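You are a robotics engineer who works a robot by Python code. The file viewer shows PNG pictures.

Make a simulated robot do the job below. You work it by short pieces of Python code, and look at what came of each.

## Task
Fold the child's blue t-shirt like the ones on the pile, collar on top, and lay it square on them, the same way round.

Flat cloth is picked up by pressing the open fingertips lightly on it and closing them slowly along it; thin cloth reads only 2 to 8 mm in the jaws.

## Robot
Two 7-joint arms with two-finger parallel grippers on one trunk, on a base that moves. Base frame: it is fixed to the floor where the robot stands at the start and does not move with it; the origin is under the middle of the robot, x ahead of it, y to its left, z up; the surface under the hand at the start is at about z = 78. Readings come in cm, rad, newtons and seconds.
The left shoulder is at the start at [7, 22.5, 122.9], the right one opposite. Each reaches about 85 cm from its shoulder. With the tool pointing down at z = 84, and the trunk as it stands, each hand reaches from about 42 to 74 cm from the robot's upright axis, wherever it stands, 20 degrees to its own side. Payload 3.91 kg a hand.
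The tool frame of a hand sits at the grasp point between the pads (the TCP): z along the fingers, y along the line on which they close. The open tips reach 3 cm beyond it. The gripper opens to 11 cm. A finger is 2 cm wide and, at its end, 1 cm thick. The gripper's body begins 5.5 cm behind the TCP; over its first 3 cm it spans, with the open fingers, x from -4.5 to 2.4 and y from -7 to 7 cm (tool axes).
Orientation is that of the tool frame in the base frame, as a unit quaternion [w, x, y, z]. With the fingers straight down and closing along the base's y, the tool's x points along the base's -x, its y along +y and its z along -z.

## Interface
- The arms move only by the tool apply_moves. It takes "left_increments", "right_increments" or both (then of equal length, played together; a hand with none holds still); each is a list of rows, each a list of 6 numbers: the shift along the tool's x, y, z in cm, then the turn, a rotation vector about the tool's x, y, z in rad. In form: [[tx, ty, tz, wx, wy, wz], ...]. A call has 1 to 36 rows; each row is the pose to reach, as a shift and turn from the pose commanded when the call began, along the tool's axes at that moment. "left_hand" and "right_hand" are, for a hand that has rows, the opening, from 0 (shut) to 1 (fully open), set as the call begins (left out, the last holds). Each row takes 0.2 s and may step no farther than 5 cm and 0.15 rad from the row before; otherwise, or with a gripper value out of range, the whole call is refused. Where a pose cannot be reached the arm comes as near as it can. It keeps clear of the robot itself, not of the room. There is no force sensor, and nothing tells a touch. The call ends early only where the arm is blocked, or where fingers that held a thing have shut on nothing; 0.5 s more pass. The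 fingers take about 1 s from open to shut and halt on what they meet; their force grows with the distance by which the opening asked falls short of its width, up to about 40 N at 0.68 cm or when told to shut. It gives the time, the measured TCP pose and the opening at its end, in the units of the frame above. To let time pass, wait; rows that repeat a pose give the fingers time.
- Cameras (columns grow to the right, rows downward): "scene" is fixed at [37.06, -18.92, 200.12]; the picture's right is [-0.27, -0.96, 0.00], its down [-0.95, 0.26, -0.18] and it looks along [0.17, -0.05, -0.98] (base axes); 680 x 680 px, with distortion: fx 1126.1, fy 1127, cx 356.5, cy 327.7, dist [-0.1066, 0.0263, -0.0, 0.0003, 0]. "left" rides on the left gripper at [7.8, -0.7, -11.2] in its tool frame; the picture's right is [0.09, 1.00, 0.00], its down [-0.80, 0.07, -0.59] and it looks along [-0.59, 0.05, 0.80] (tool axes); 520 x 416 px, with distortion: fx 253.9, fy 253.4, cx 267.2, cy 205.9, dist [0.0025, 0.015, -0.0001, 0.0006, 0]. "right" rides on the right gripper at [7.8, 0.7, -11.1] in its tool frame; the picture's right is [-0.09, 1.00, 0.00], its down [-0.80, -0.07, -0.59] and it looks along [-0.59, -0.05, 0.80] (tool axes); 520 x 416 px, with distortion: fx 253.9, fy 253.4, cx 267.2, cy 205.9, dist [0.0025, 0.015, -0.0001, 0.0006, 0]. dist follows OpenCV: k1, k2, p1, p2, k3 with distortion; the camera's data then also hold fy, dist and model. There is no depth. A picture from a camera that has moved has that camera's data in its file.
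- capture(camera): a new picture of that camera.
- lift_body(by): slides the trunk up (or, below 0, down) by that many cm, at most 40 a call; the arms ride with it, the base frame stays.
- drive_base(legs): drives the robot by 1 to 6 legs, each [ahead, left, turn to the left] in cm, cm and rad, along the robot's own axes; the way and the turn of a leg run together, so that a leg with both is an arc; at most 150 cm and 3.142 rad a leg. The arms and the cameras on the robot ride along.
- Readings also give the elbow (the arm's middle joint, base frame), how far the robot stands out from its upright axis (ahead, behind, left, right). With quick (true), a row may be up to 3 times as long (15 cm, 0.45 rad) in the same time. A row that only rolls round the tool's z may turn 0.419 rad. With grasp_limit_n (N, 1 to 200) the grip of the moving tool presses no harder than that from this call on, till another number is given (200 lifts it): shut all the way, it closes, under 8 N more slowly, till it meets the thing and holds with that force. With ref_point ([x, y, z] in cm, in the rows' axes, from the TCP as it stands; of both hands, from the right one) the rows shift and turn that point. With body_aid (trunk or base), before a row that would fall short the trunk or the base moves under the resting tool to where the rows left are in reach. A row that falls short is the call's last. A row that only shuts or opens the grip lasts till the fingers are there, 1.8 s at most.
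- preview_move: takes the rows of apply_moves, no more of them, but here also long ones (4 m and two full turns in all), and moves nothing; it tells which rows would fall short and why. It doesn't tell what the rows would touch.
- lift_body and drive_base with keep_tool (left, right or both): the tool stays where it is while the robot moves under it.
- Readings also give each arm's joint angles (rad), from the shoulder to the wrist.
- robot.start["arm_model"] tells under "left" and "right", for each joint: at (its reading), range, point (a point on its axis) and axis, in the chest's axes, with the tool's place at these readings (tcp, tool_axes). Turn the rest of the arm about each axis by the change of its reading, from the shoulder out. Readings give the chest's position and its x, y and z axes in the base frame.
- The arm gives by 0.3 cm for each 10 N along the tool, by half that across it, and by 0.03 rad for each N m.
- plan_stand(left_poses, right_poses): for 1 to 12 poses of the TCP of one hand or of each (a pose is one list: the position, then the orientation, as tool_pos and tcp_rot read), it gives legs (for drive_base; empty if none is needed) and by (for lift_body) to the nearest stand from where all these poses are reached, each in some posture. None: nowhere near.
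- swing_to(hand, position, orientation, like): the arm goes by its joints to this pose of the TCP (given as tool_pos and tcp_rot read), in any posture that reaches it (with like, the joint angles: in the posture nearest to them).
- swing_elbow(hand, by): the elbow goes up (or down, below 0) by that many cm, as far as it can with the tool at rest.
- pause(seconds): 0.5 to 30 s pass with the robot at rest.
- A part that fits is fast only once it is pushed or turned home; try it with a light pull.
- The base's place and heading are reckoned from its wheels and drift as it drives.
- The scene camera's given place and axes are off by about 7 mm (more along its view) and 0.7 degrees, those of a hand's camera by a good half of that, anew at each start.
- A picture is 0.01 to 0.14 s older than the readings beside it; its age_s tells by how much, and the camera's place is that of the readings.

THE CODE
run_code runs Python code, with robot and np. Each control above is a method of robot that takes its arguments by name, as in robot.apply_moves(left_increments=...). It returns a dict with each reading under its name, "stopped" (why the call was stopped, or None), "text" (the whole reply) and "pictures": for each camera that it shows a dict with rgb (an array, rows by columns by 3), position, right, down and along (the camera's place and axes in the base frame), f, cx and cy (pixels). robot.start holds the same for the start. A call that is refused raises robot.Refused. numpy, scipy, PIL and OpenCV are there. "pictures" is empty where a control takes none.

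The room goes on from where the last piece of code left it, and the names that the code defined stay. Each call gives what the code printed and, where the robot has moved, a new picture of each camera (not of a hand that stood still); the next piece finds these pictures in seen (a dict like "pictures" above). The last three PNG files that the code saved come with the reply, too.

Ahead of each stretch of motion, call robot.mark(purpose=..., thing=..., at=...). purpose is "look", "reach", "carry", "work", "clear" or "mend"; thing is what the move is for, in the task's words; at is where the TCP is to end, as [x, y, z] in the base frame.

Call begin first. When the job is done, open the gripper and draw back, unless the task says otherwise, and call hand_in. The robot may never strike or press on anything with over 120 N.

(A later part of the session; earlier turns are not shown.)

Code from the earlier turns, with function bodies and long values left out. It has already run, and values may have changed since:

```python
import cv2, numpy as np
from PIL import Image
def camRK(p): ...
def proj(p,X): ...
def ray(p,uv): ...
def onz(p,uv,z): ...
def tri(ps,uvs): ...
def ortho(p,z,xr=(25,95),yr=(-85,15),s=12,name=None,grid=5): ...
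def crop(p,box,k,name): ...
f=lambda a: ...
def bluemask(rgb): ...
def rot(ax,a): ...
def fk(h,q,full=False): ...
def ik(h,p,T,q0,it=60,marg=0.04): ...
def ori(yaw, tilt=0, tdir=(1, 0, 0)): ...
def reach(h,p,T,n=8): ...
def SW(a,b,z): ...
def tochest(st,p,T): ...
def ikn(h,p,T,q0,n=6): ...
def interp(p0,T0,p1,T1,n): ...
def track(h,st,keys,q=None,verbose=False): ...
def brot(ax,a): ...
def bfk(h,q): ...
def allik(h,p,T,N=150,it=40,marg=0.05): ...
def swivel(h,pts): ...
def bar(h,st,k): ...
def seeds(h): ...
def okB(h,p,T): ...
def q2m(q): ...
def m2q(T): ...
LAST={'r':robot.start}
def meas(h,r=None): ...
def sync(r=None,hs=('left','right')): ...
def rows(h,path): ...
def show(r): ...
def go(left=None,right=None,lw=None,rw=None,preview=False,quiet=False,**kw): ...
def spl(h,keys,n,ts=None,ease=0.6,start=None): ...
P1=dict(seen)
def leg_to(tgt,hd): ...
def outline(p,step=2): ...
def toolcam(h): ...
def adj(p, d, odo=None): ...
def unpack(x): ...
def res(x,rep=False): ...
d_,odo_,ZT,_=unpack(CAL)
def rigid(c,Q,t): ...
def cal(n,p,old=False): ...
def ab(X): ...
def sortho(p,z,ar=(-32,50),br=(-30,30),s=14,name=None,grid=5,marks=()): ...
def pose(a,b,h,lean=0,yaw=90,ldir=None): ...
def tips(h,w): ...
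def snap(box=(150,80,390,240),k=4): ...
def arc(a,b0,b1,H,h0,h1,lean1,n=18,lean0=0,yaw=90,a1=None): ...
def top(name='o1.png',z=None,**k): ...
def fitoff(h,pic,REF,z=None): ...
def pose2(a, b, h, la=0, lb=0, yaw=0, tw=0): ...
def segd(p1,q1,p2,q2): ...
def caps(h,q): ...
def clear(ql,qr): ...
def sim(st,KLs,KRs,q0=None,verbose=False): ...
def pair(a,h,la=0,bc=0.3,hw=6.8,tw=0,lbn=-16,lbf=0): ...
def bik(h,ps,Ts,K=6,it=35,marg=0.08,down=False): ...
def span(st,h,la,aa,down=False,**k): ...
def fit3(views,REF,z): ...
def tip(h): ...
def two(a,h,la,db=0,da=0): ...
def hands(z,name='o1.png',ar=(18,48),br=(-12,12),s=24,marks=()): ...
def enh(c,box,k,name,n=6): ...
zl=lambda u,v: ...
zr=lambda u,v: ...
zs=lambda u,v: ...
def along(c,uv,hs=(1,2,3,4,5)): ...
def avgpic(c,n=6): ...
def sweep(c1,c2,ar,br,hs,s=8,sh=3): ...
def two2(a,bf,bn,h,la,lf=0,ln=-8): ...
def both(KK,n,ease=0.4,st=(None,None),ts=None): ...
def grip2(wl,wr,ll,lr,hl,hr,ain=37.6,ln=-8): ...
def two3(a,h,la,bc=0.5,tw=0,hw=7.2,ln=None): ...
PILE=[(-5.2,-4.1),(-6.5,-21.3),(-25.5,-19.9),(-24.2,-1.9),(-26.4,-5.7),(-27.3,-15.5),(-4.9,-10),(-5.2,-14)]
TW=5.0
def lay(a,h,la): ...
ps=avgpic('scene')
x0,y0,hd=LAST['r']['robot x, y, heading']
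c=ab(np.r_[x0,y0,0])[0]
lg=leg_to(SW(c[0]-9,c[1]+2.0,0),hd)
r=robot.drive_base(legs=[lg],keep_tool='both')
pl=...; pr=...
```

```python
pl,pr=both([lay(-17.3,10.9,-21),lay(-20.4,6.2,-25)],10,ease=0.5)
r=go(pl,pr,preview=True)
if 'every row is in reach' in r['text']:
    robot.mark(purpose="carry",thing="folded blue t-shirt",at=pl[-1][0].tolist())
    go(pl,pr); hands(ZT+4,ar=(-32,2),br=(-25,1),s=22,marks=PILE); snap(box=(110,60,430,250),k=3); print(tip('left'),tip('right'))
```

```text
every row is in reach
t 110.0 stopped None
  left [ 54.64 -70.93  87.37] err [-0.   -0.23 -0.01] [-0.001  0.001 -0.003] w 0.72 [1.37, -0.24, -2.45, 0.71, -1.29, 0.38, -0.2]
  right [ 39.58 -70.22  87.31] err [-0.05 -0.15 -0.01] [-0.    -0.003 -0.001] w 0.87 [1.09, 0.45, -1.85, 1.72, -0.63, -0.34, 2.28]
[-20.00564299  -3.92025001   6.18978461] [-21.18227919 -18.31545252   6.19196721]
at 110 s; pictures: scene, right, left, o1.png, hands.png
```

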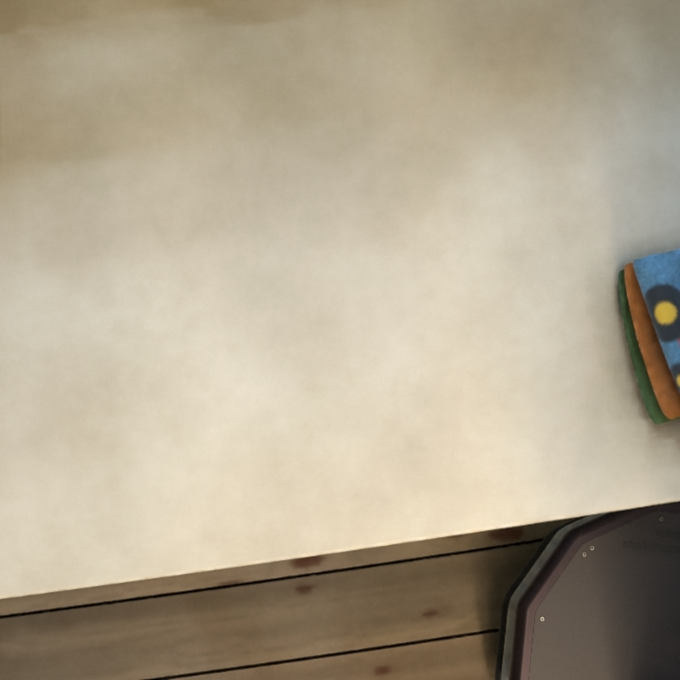

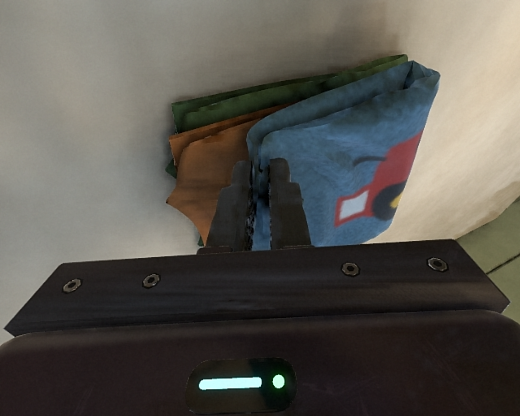

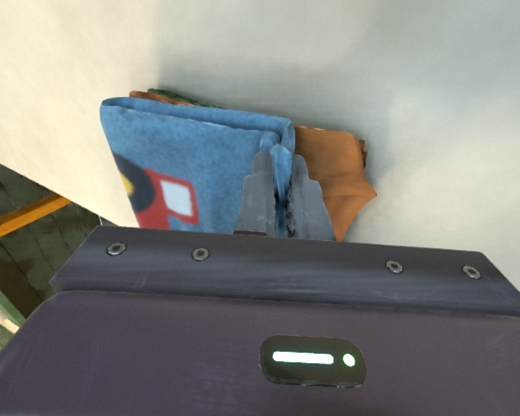

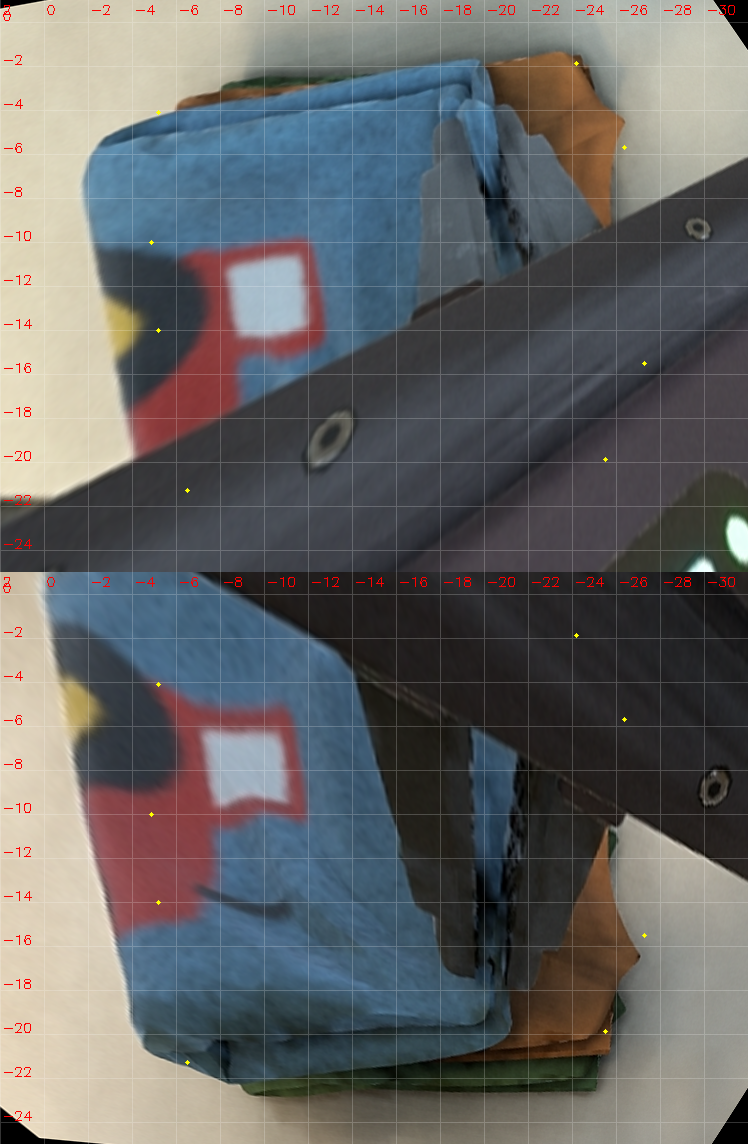

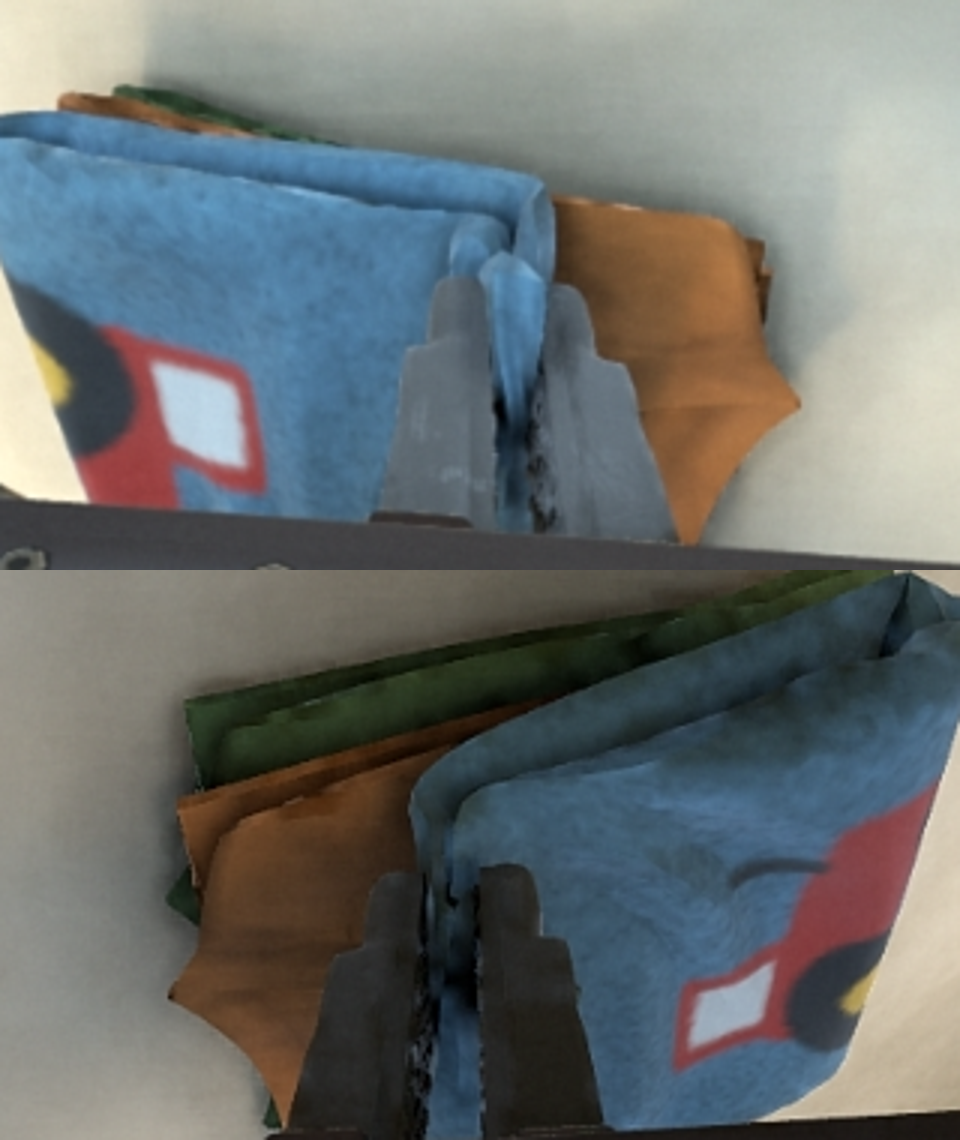

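```python
pl,pr=both([lay(-22.4,6.6,-8)],6,ease=0.3)
r=go(pl,pr,preview=True)
if 'every row is in reach' in r['text']:
    robot.mark(purpose="clear",thing="folded blue t-shirt",at=pl[-1][0].tolist())
    go(pl,pr,lw=7.5,rw=7.5); hands(ZT+5,ar=(-32,2),br=(-25,1),s=22,marks=PILE)
    enh('left',(170,100,400,250),5,'c1.png'); enh('right',(140,100,370,255),5,'c2.png'); print(tip('left'),tip('right'))
```

```text
every row is in reach
t 112.4 stopped None
  left [ 54.51 -71.98  88.04] err [-0.03 -0.13  0.01] [ 0.003 -0.001 -0.004] w 7.52 [1.45, 0.1, -2.17, 1.12, -1.1, 0.12, -0.15]
  right [ 39.46 -71.35  87.91] err [-0.07 -0.11 -0.06] [ 0.002 -0.003 -0.002] w 7.49 [1.17, 0.29, -1.87, 1.7, -0.94, -0.54, 2.51]
[-21.90071891  -3.83862466   6.60994948] [-23.14251845 -18.22090221   6.54601475]
at 113 s; pictures: scene, right, left, o1.png, c1.png, c2.png
```

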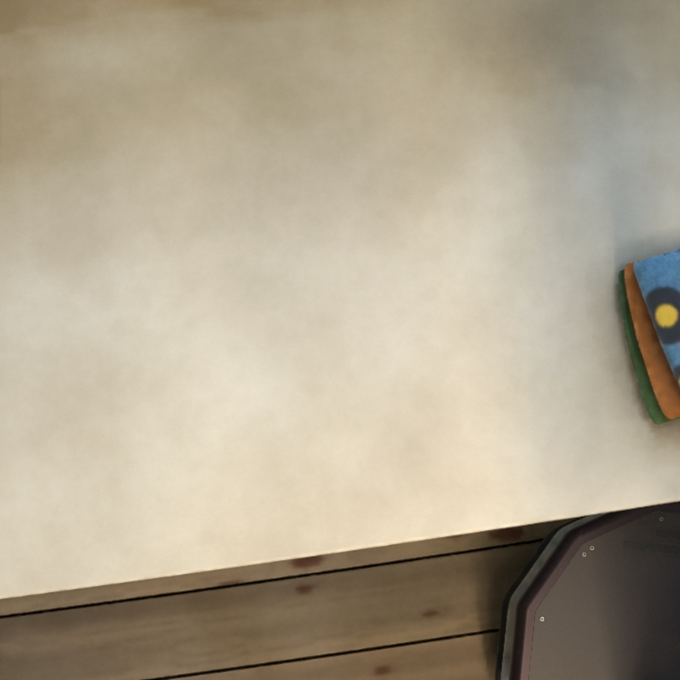

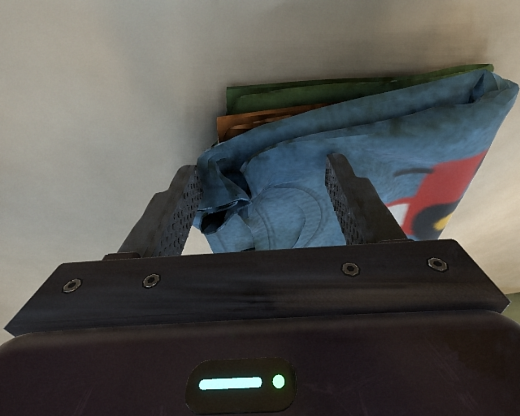

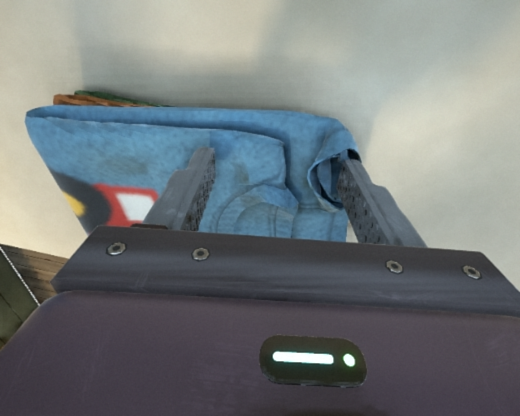

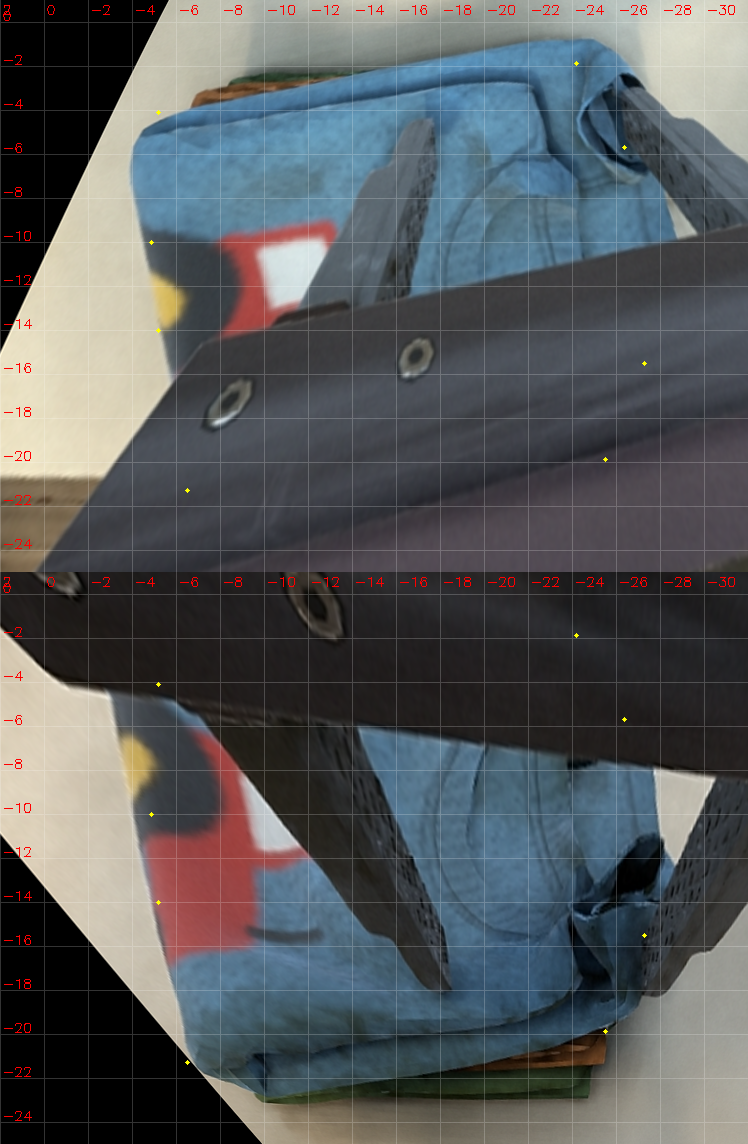

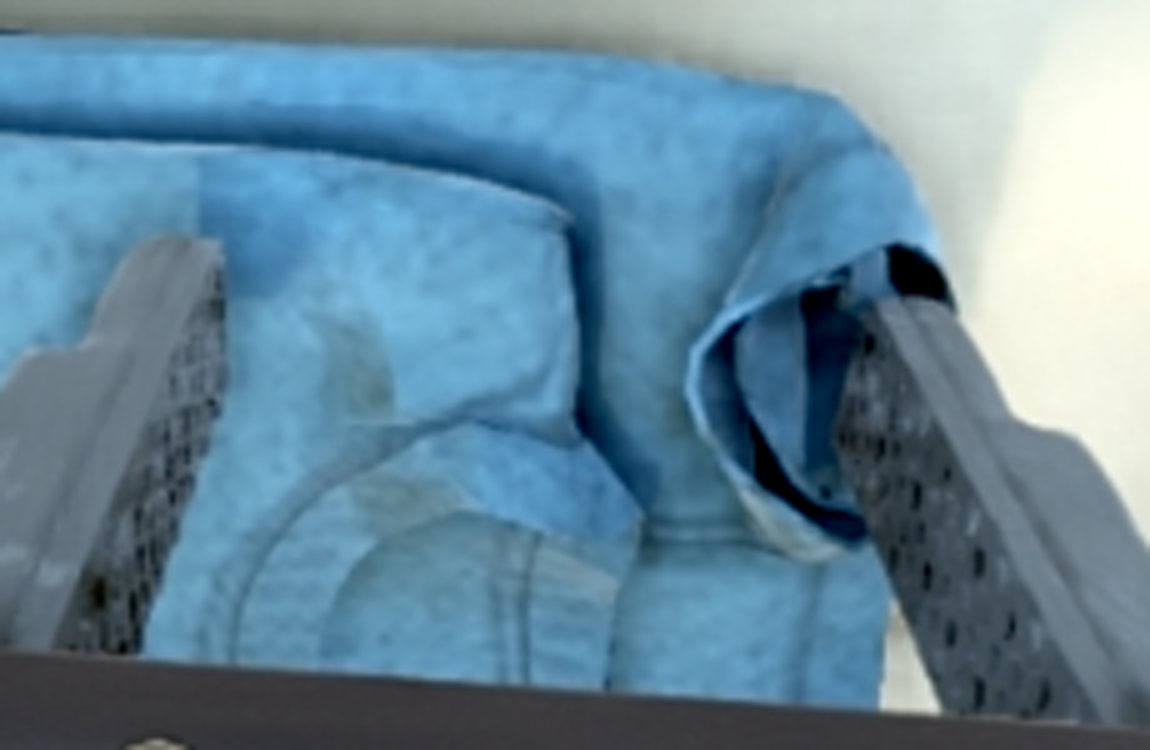

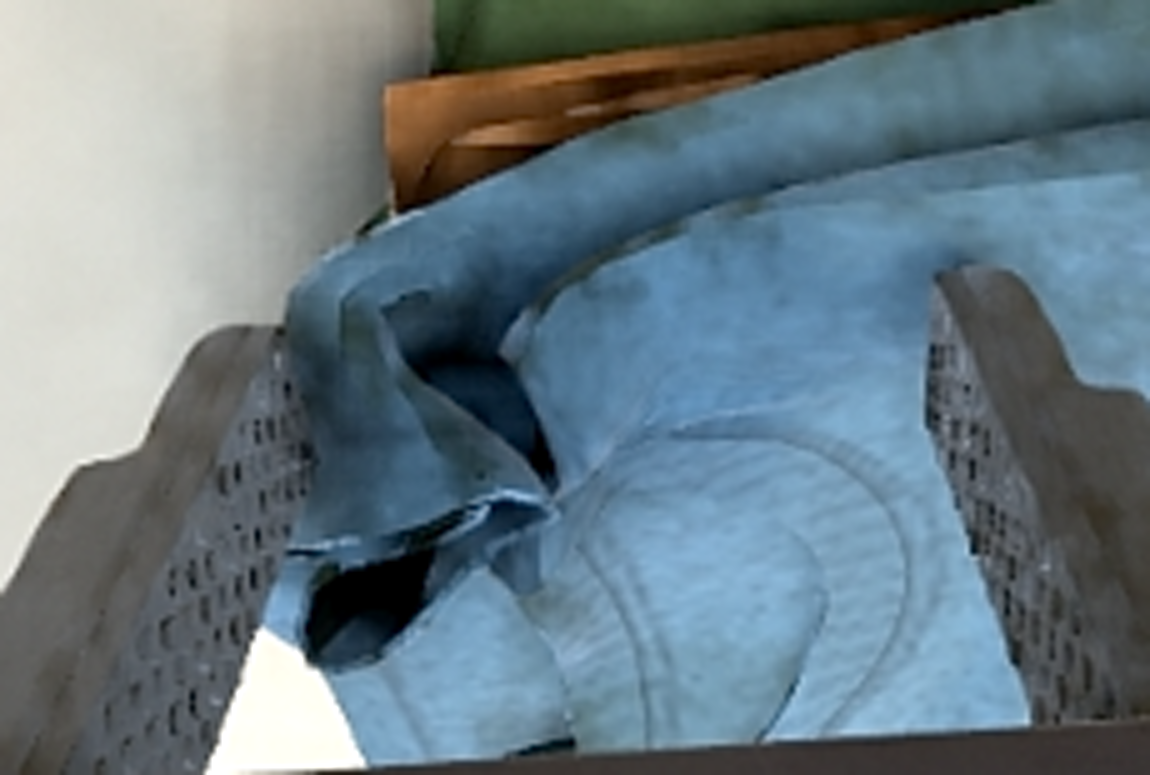

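```python
P11={c:avgpic(c) for c in('left','right')}
for c in P11: P11[c]['rgb']=P11[c]['rgb'].clip(0,255).astype(np.uint8)
cl,cr=P11['left'],P11['right']
Image.fromarray(np.vstack([np.hstack([sortho(c,ZT+h,ar=(-14,-14+1e-9)and(-30,-14),br=(-15,-4),s=22,grid=2) for h in(3.5,4.5,5.5)]) for c in(cl,cr)])).save('o1.png')
hs=np.arange(2,7.5,0.2)
for ar,br in (((-25,-18.5),(-10.2,-7.8)),((-28,-24.5),(-9.8,-7.8)),((-12,-8),(-11,-8))):
    o=sweep(cl,cr,ar,br,hs,s=10,sh=5); print(ar,br,hs[o.argmax()].round(2),o.max().round(2),o.astype(float).round(1).tolist())
crop(cl,(20,80,380,250),3,'c1.png'); crop(cr,(170,55,520,255),3,'c2.png')
```

```text
(-25, -18.5) (-10.2, -7.8) 5.4 0.47 [0.1, 0.2, 0.2, 0.0, 0.0, 0.1, 0.1, 0.1, 0.1, 0.1, 0.2, 0.1, 0.2, 0.2, 0.2, 0.4, 0.4, 0.5, 0.3, 0.3, 0.1, 0.0, 0.1, -0.3, -0.3, -0.1, 0.2, 0.1]
(-28, -24.5) (-9.8, -7.8) 4.4 0.67 [0.0, -0.1, -0.1, -0.1, -0.1, 0.0, 0.1, 0.1, 0.2, 0.3, 0.4, 0.6, 0.7, 0.6, 0.3, 0.3, 0.4, 0.3, 0.2, 0.1, -0.5, -0.5, 0.1, -0.0, -0.0, 0.4, 0.4, 0.2]
(-12, -8) (-11, -8) 5.8 0.31 [0.1, 0.0, 0.2, 0.1, 0.1, 0.1, -0.0, -0.1, 0.0, 0.2, 0.3, -0.0, 0.0, 0.1, 0.2, 0.2, 0.2, 0.2, 0.3, 0.3, 0.2, 0.1, 0.1, -0.1, -0.2, -0.0, 0.1, 0.1]
at 113 s; pictures: o1.png, c1.png, c2.png
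```

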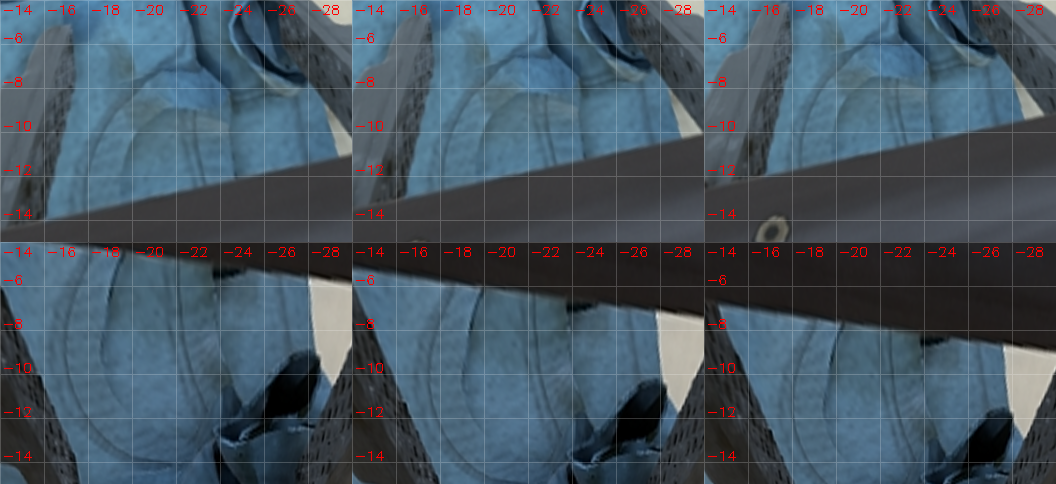

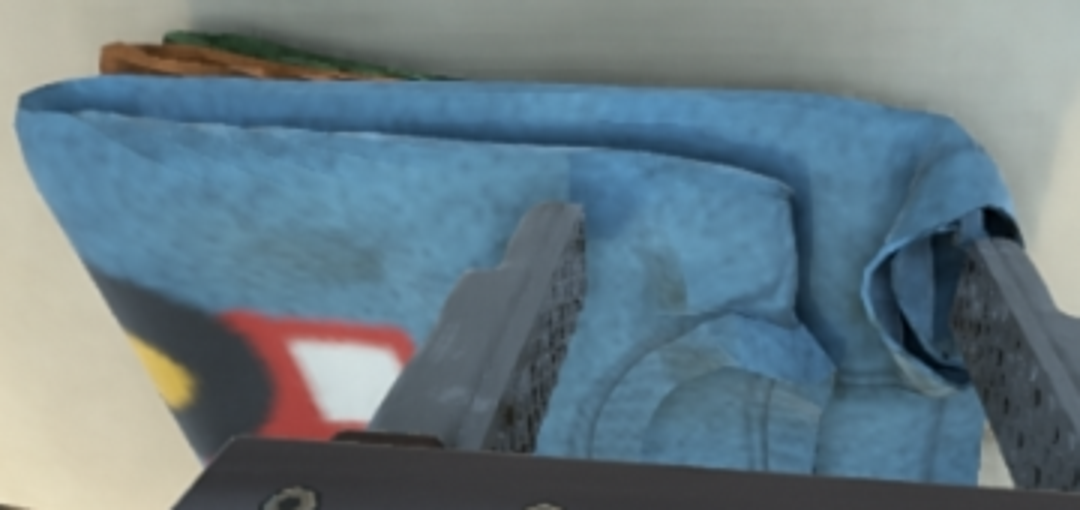

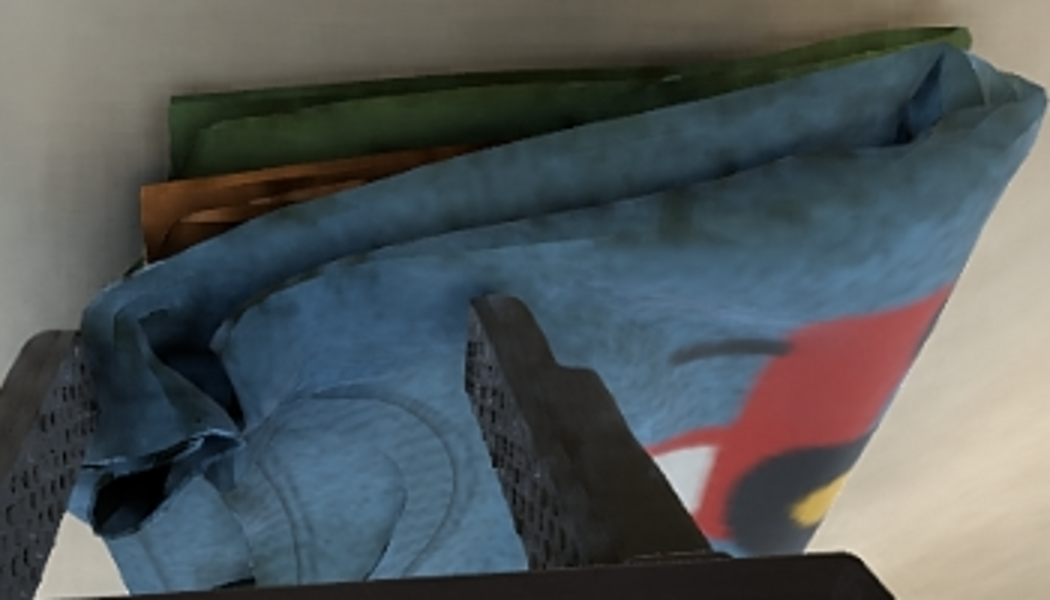

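```python
pl,pr=both([lay(-24.9,7.7,8)],7,ease=0.5)
a,b=both([lay(-25,5.0,8),lay(-29.5,4.8,8)],12,st=(pl[-1],pr[-1]))
r=go(pl+a,pr+b,preview=True)
if 'every row is in reach' in r['text']:
    robot.mark(purpose="work",thing="even the halves of the folded blue t-shirt",at=a[-1][0].tolist())
    go(pl,pr); hands(ZT+5,ar=(-32,2),br=(-25,1),s=22,marks=PILE)
    enh('left',(120,80,400,250),4,'c1.png'); enh('right',(140,80,420,255),4,'c2.png'); print(tip('left'),tip('right'))
```

```text
every row is in reach
t 115.0 stopped None
  left [ 54.37 -73.68  89.09] err [-0.02 -0.17 -0.04] [ 0.001 -0.001  0.004] w 7.52 [1.45, 0.32, -2.08, 1.34, -0.87, 0.03, -0.17]
  right [ 39.31 -73.08  89.01] err [-0.07 -0.16 -0.06] [-0.001 -0.    -0.001] w 7.49 [1.2, 0.1, -1.87, 1.62, -1.3, -0.63, 2.75]
[-24.44007866  -3.69025409   7.65826337] [-25.69900968 -18.08594302   7.64442103]
at 115 s; pictures: scene, right, left, o1.png, c1.png, c2.png
```

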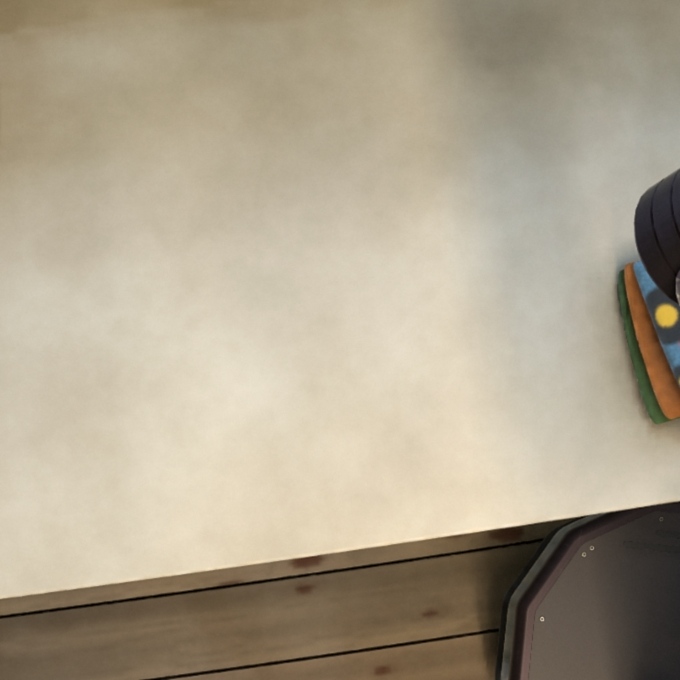

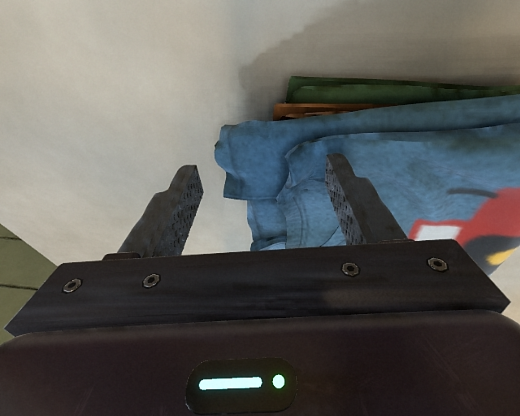

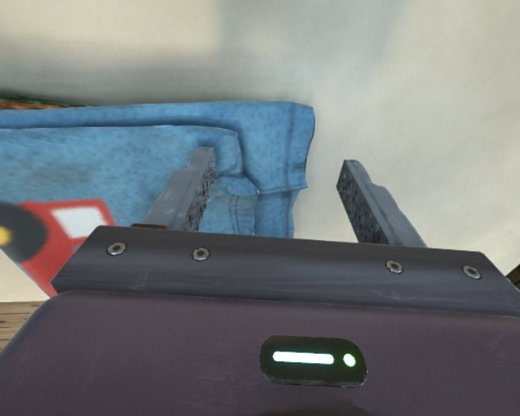

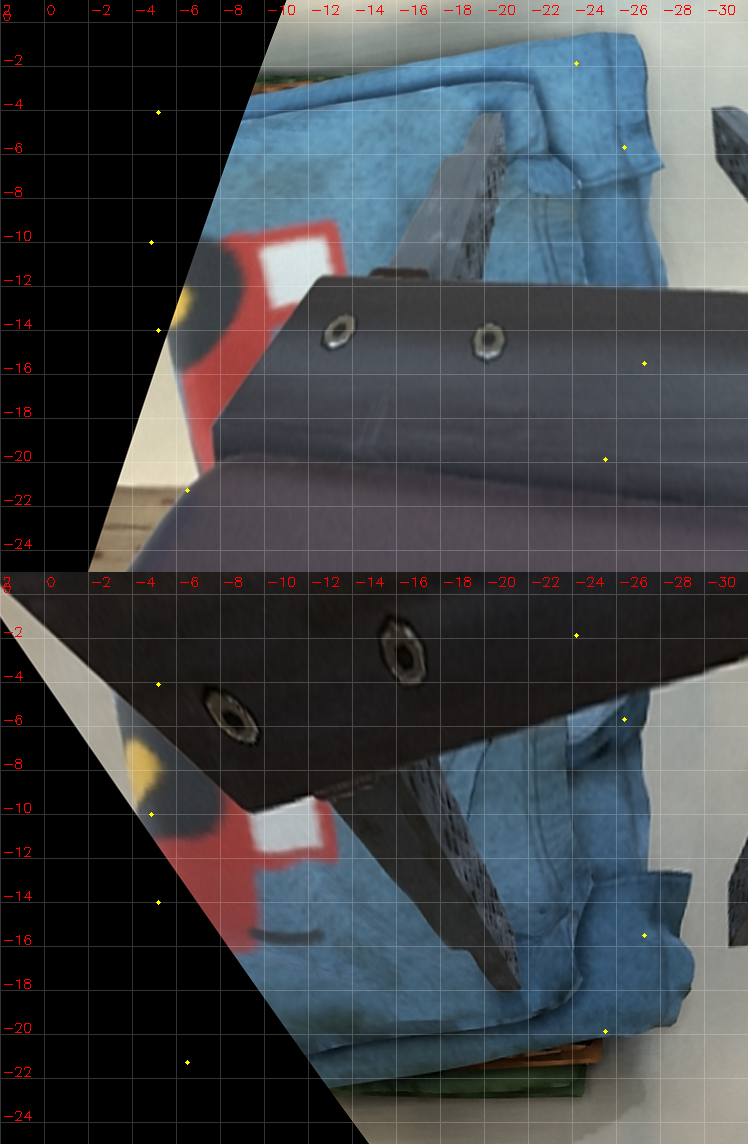

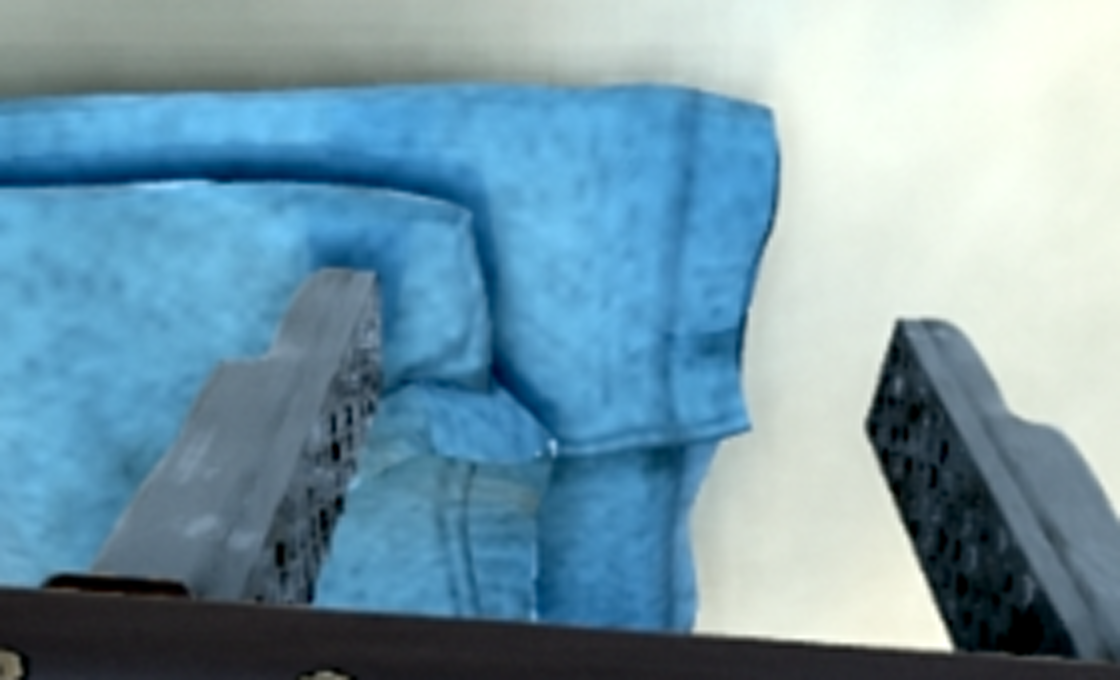

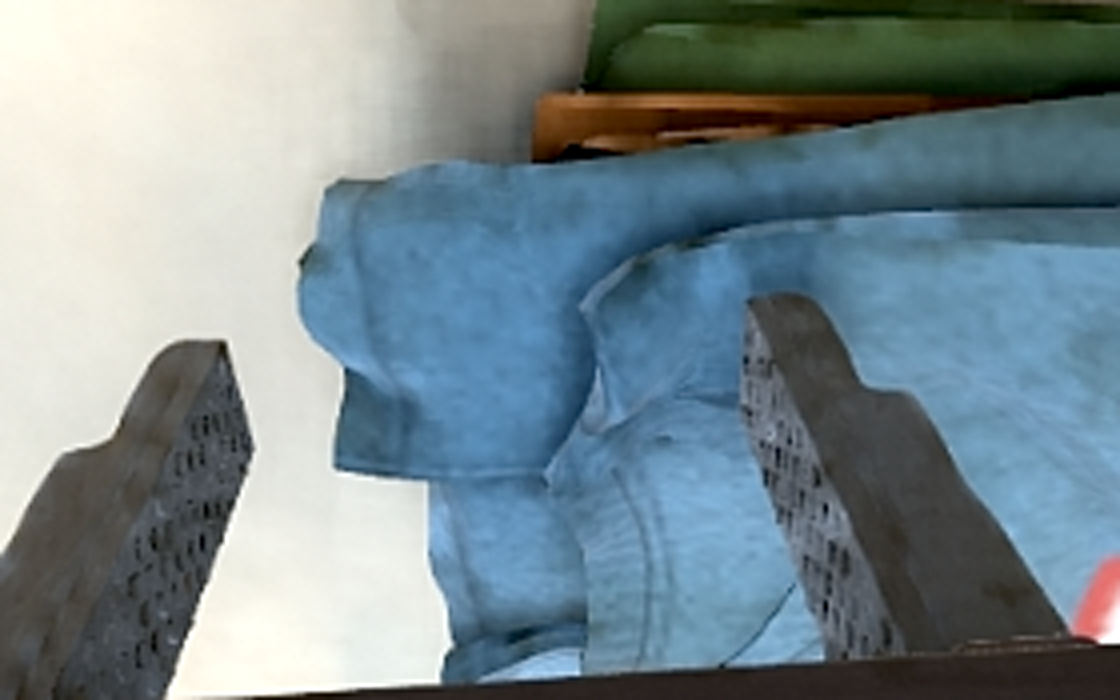

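```python
def lay2(a,h,la,out=0):
    return two3(a,h,la,bc=-12.1+(-3.2-a)*0.057+out*0.4,tw=TW,hw=7.2+out*0.6)
pl,pr=both([lay2(-24.9,5.0,8)],5,ease=0.5)
a,b=both([lay2(-27.4,4.9,8,0.5)],7,st=(pl[-1],pr[-1]))
go(pl+a,pr+b); hands(ZT+5,ar=(-32,2),br=(-25,1),s=22,marks=PILE)
enh('left',(120,80,400,250),4,'c1.png'); enh('right',(140,80,420,255),4,'c2.png'); print(tip('left'),tip('right'))
```

```text
t 117.8 stopped None
  left [ 54.71 -76.03  86.59] err [-0.01  0.01  0.26] [ 0.02  -0.001  0.006] w 7.56 [1.38, 0.19, -2.09, 1.15, -0.87, 0.07, -0.2]
  right [ 38.99 -75.42  86.4 ] err [-0.12  0.01  0.13] [ 0.009 -0.002  0.002] w 7.49 [1.18, 0.18, -1.93, 1.61, -1.17, -0.64, 2.64]
[-26.67446167  -3.06053792   5.15127378] [-28.02994888 -18.10348598   5.03154023]
at 118 s; pictures: scene, right, left, o1.png, c1.png, c2.png
```

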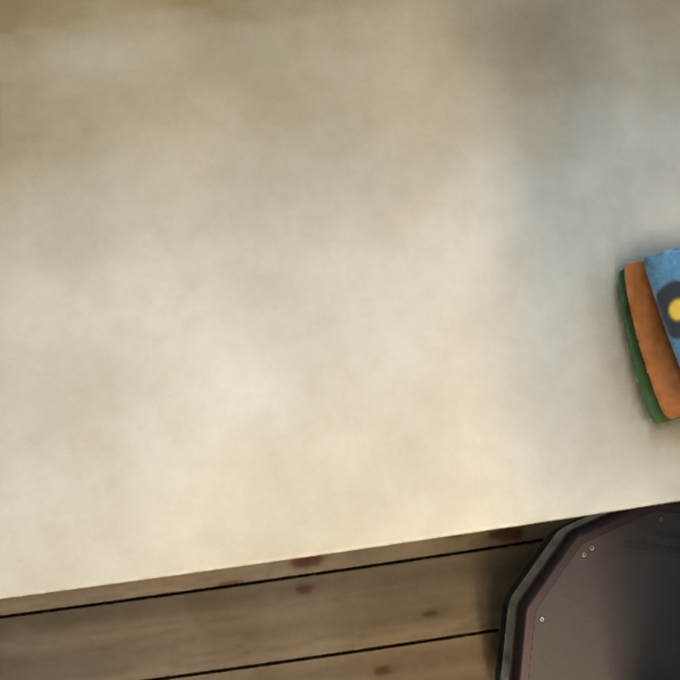

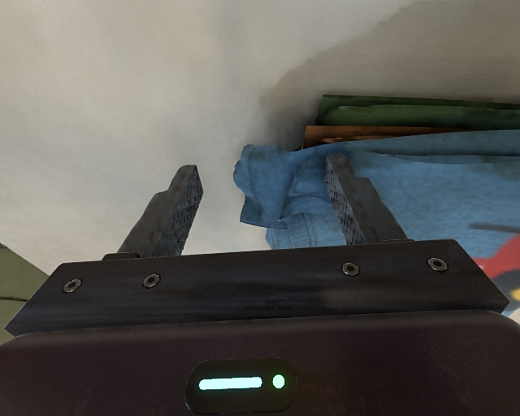

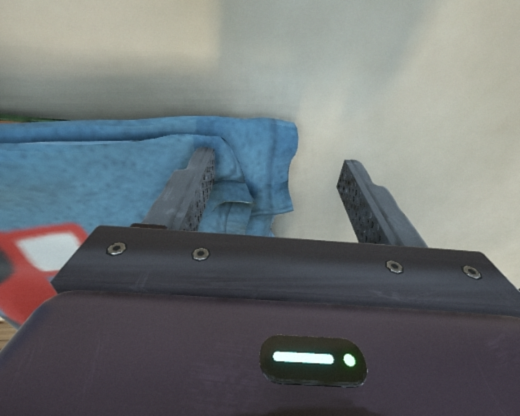

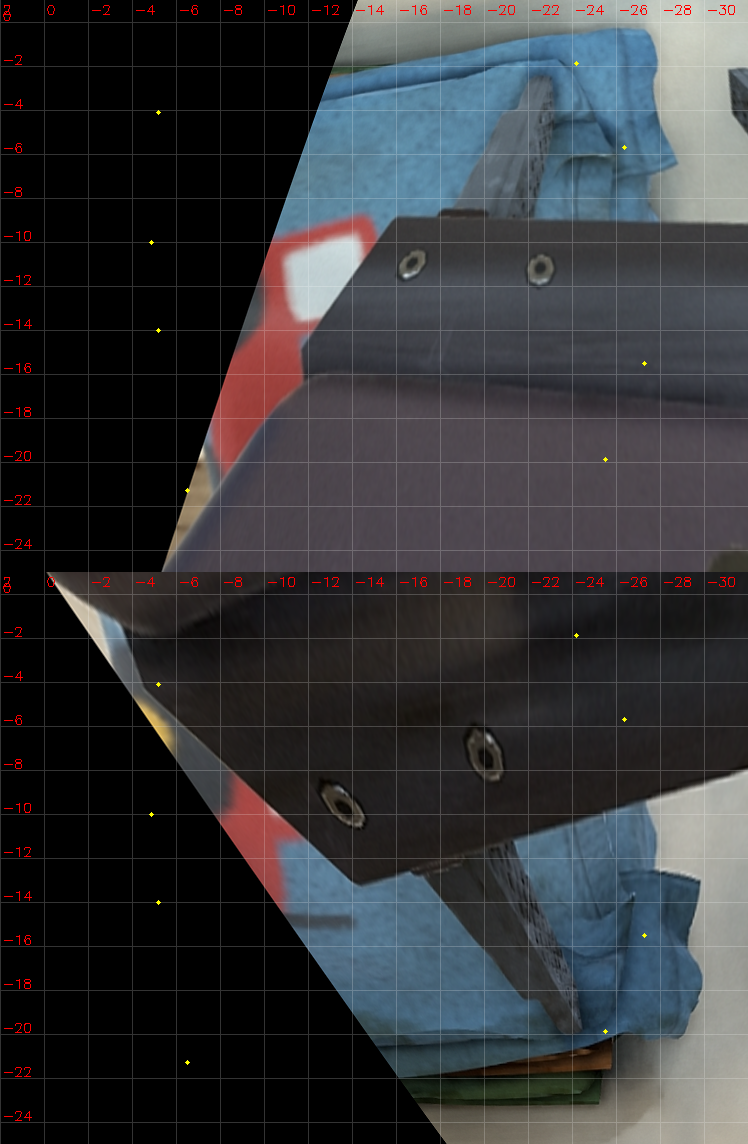

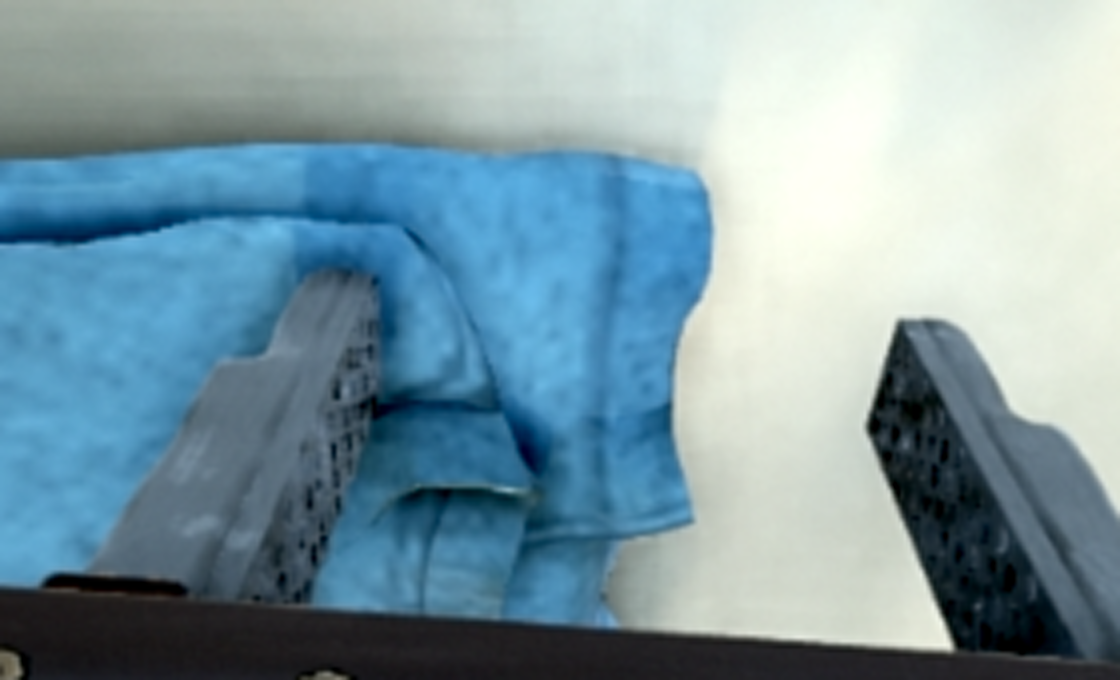

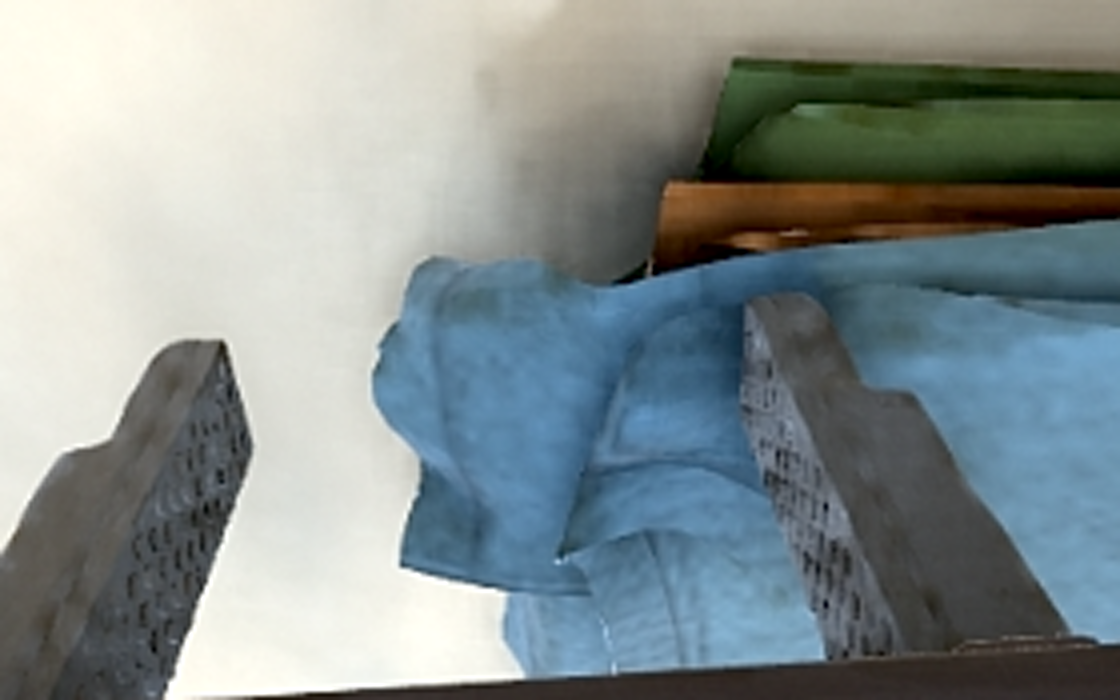

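```python
pl,pr=both([lay2(-28.7,5.0,8,0.6)],5,ease=0.5)
a,b=both([lay2(-28.5,8.5,8,0.6),lay2(-23,16,2,1.0)],10,st=(pl[-1],pr[-1]),ease=0.5)
r=go(pl+a,pr+b,preview=True)
if 'every row is in reach' in r['text']:
    go(pl+a,pr+b,lw=7.5,rw=7.5); pp=hands(ZT+5.3,ar=(-32,2),br=(-25,1),s=22,marks=PILE)
    enh('left',(60,60,420,250),3,'c1.png'); enh('right',(130,40,490,255),3,'c2.png'); print(tip('left'),tip('right'))
```

```text
every row is in reach
t 121.5 stopped None
  left [ 55.46 -72.22  97.45] err [-0.05 -0.22 -0.01] [-0.003 -0.003 -0.006] w 7.52 [1.63, 0.34, -2.05, 1.44, -1.09, 0.11, -0.12]
  right [ 39.24 -71.56  97.37] err [-0.06 -0.21 -0.02] [-0.003  0.002 -0.   ] w 7.49 [1.44, 0.14, -1.84, 1.84, -1.31, -0.42, 2.92]
[-22.55495326  -2.81538727  15.99183556] [-23.9018269  -18.38122964  15.97600463]
at 122 s; pictures: scene, right, left, o1.png, c1.png, c2.png
```

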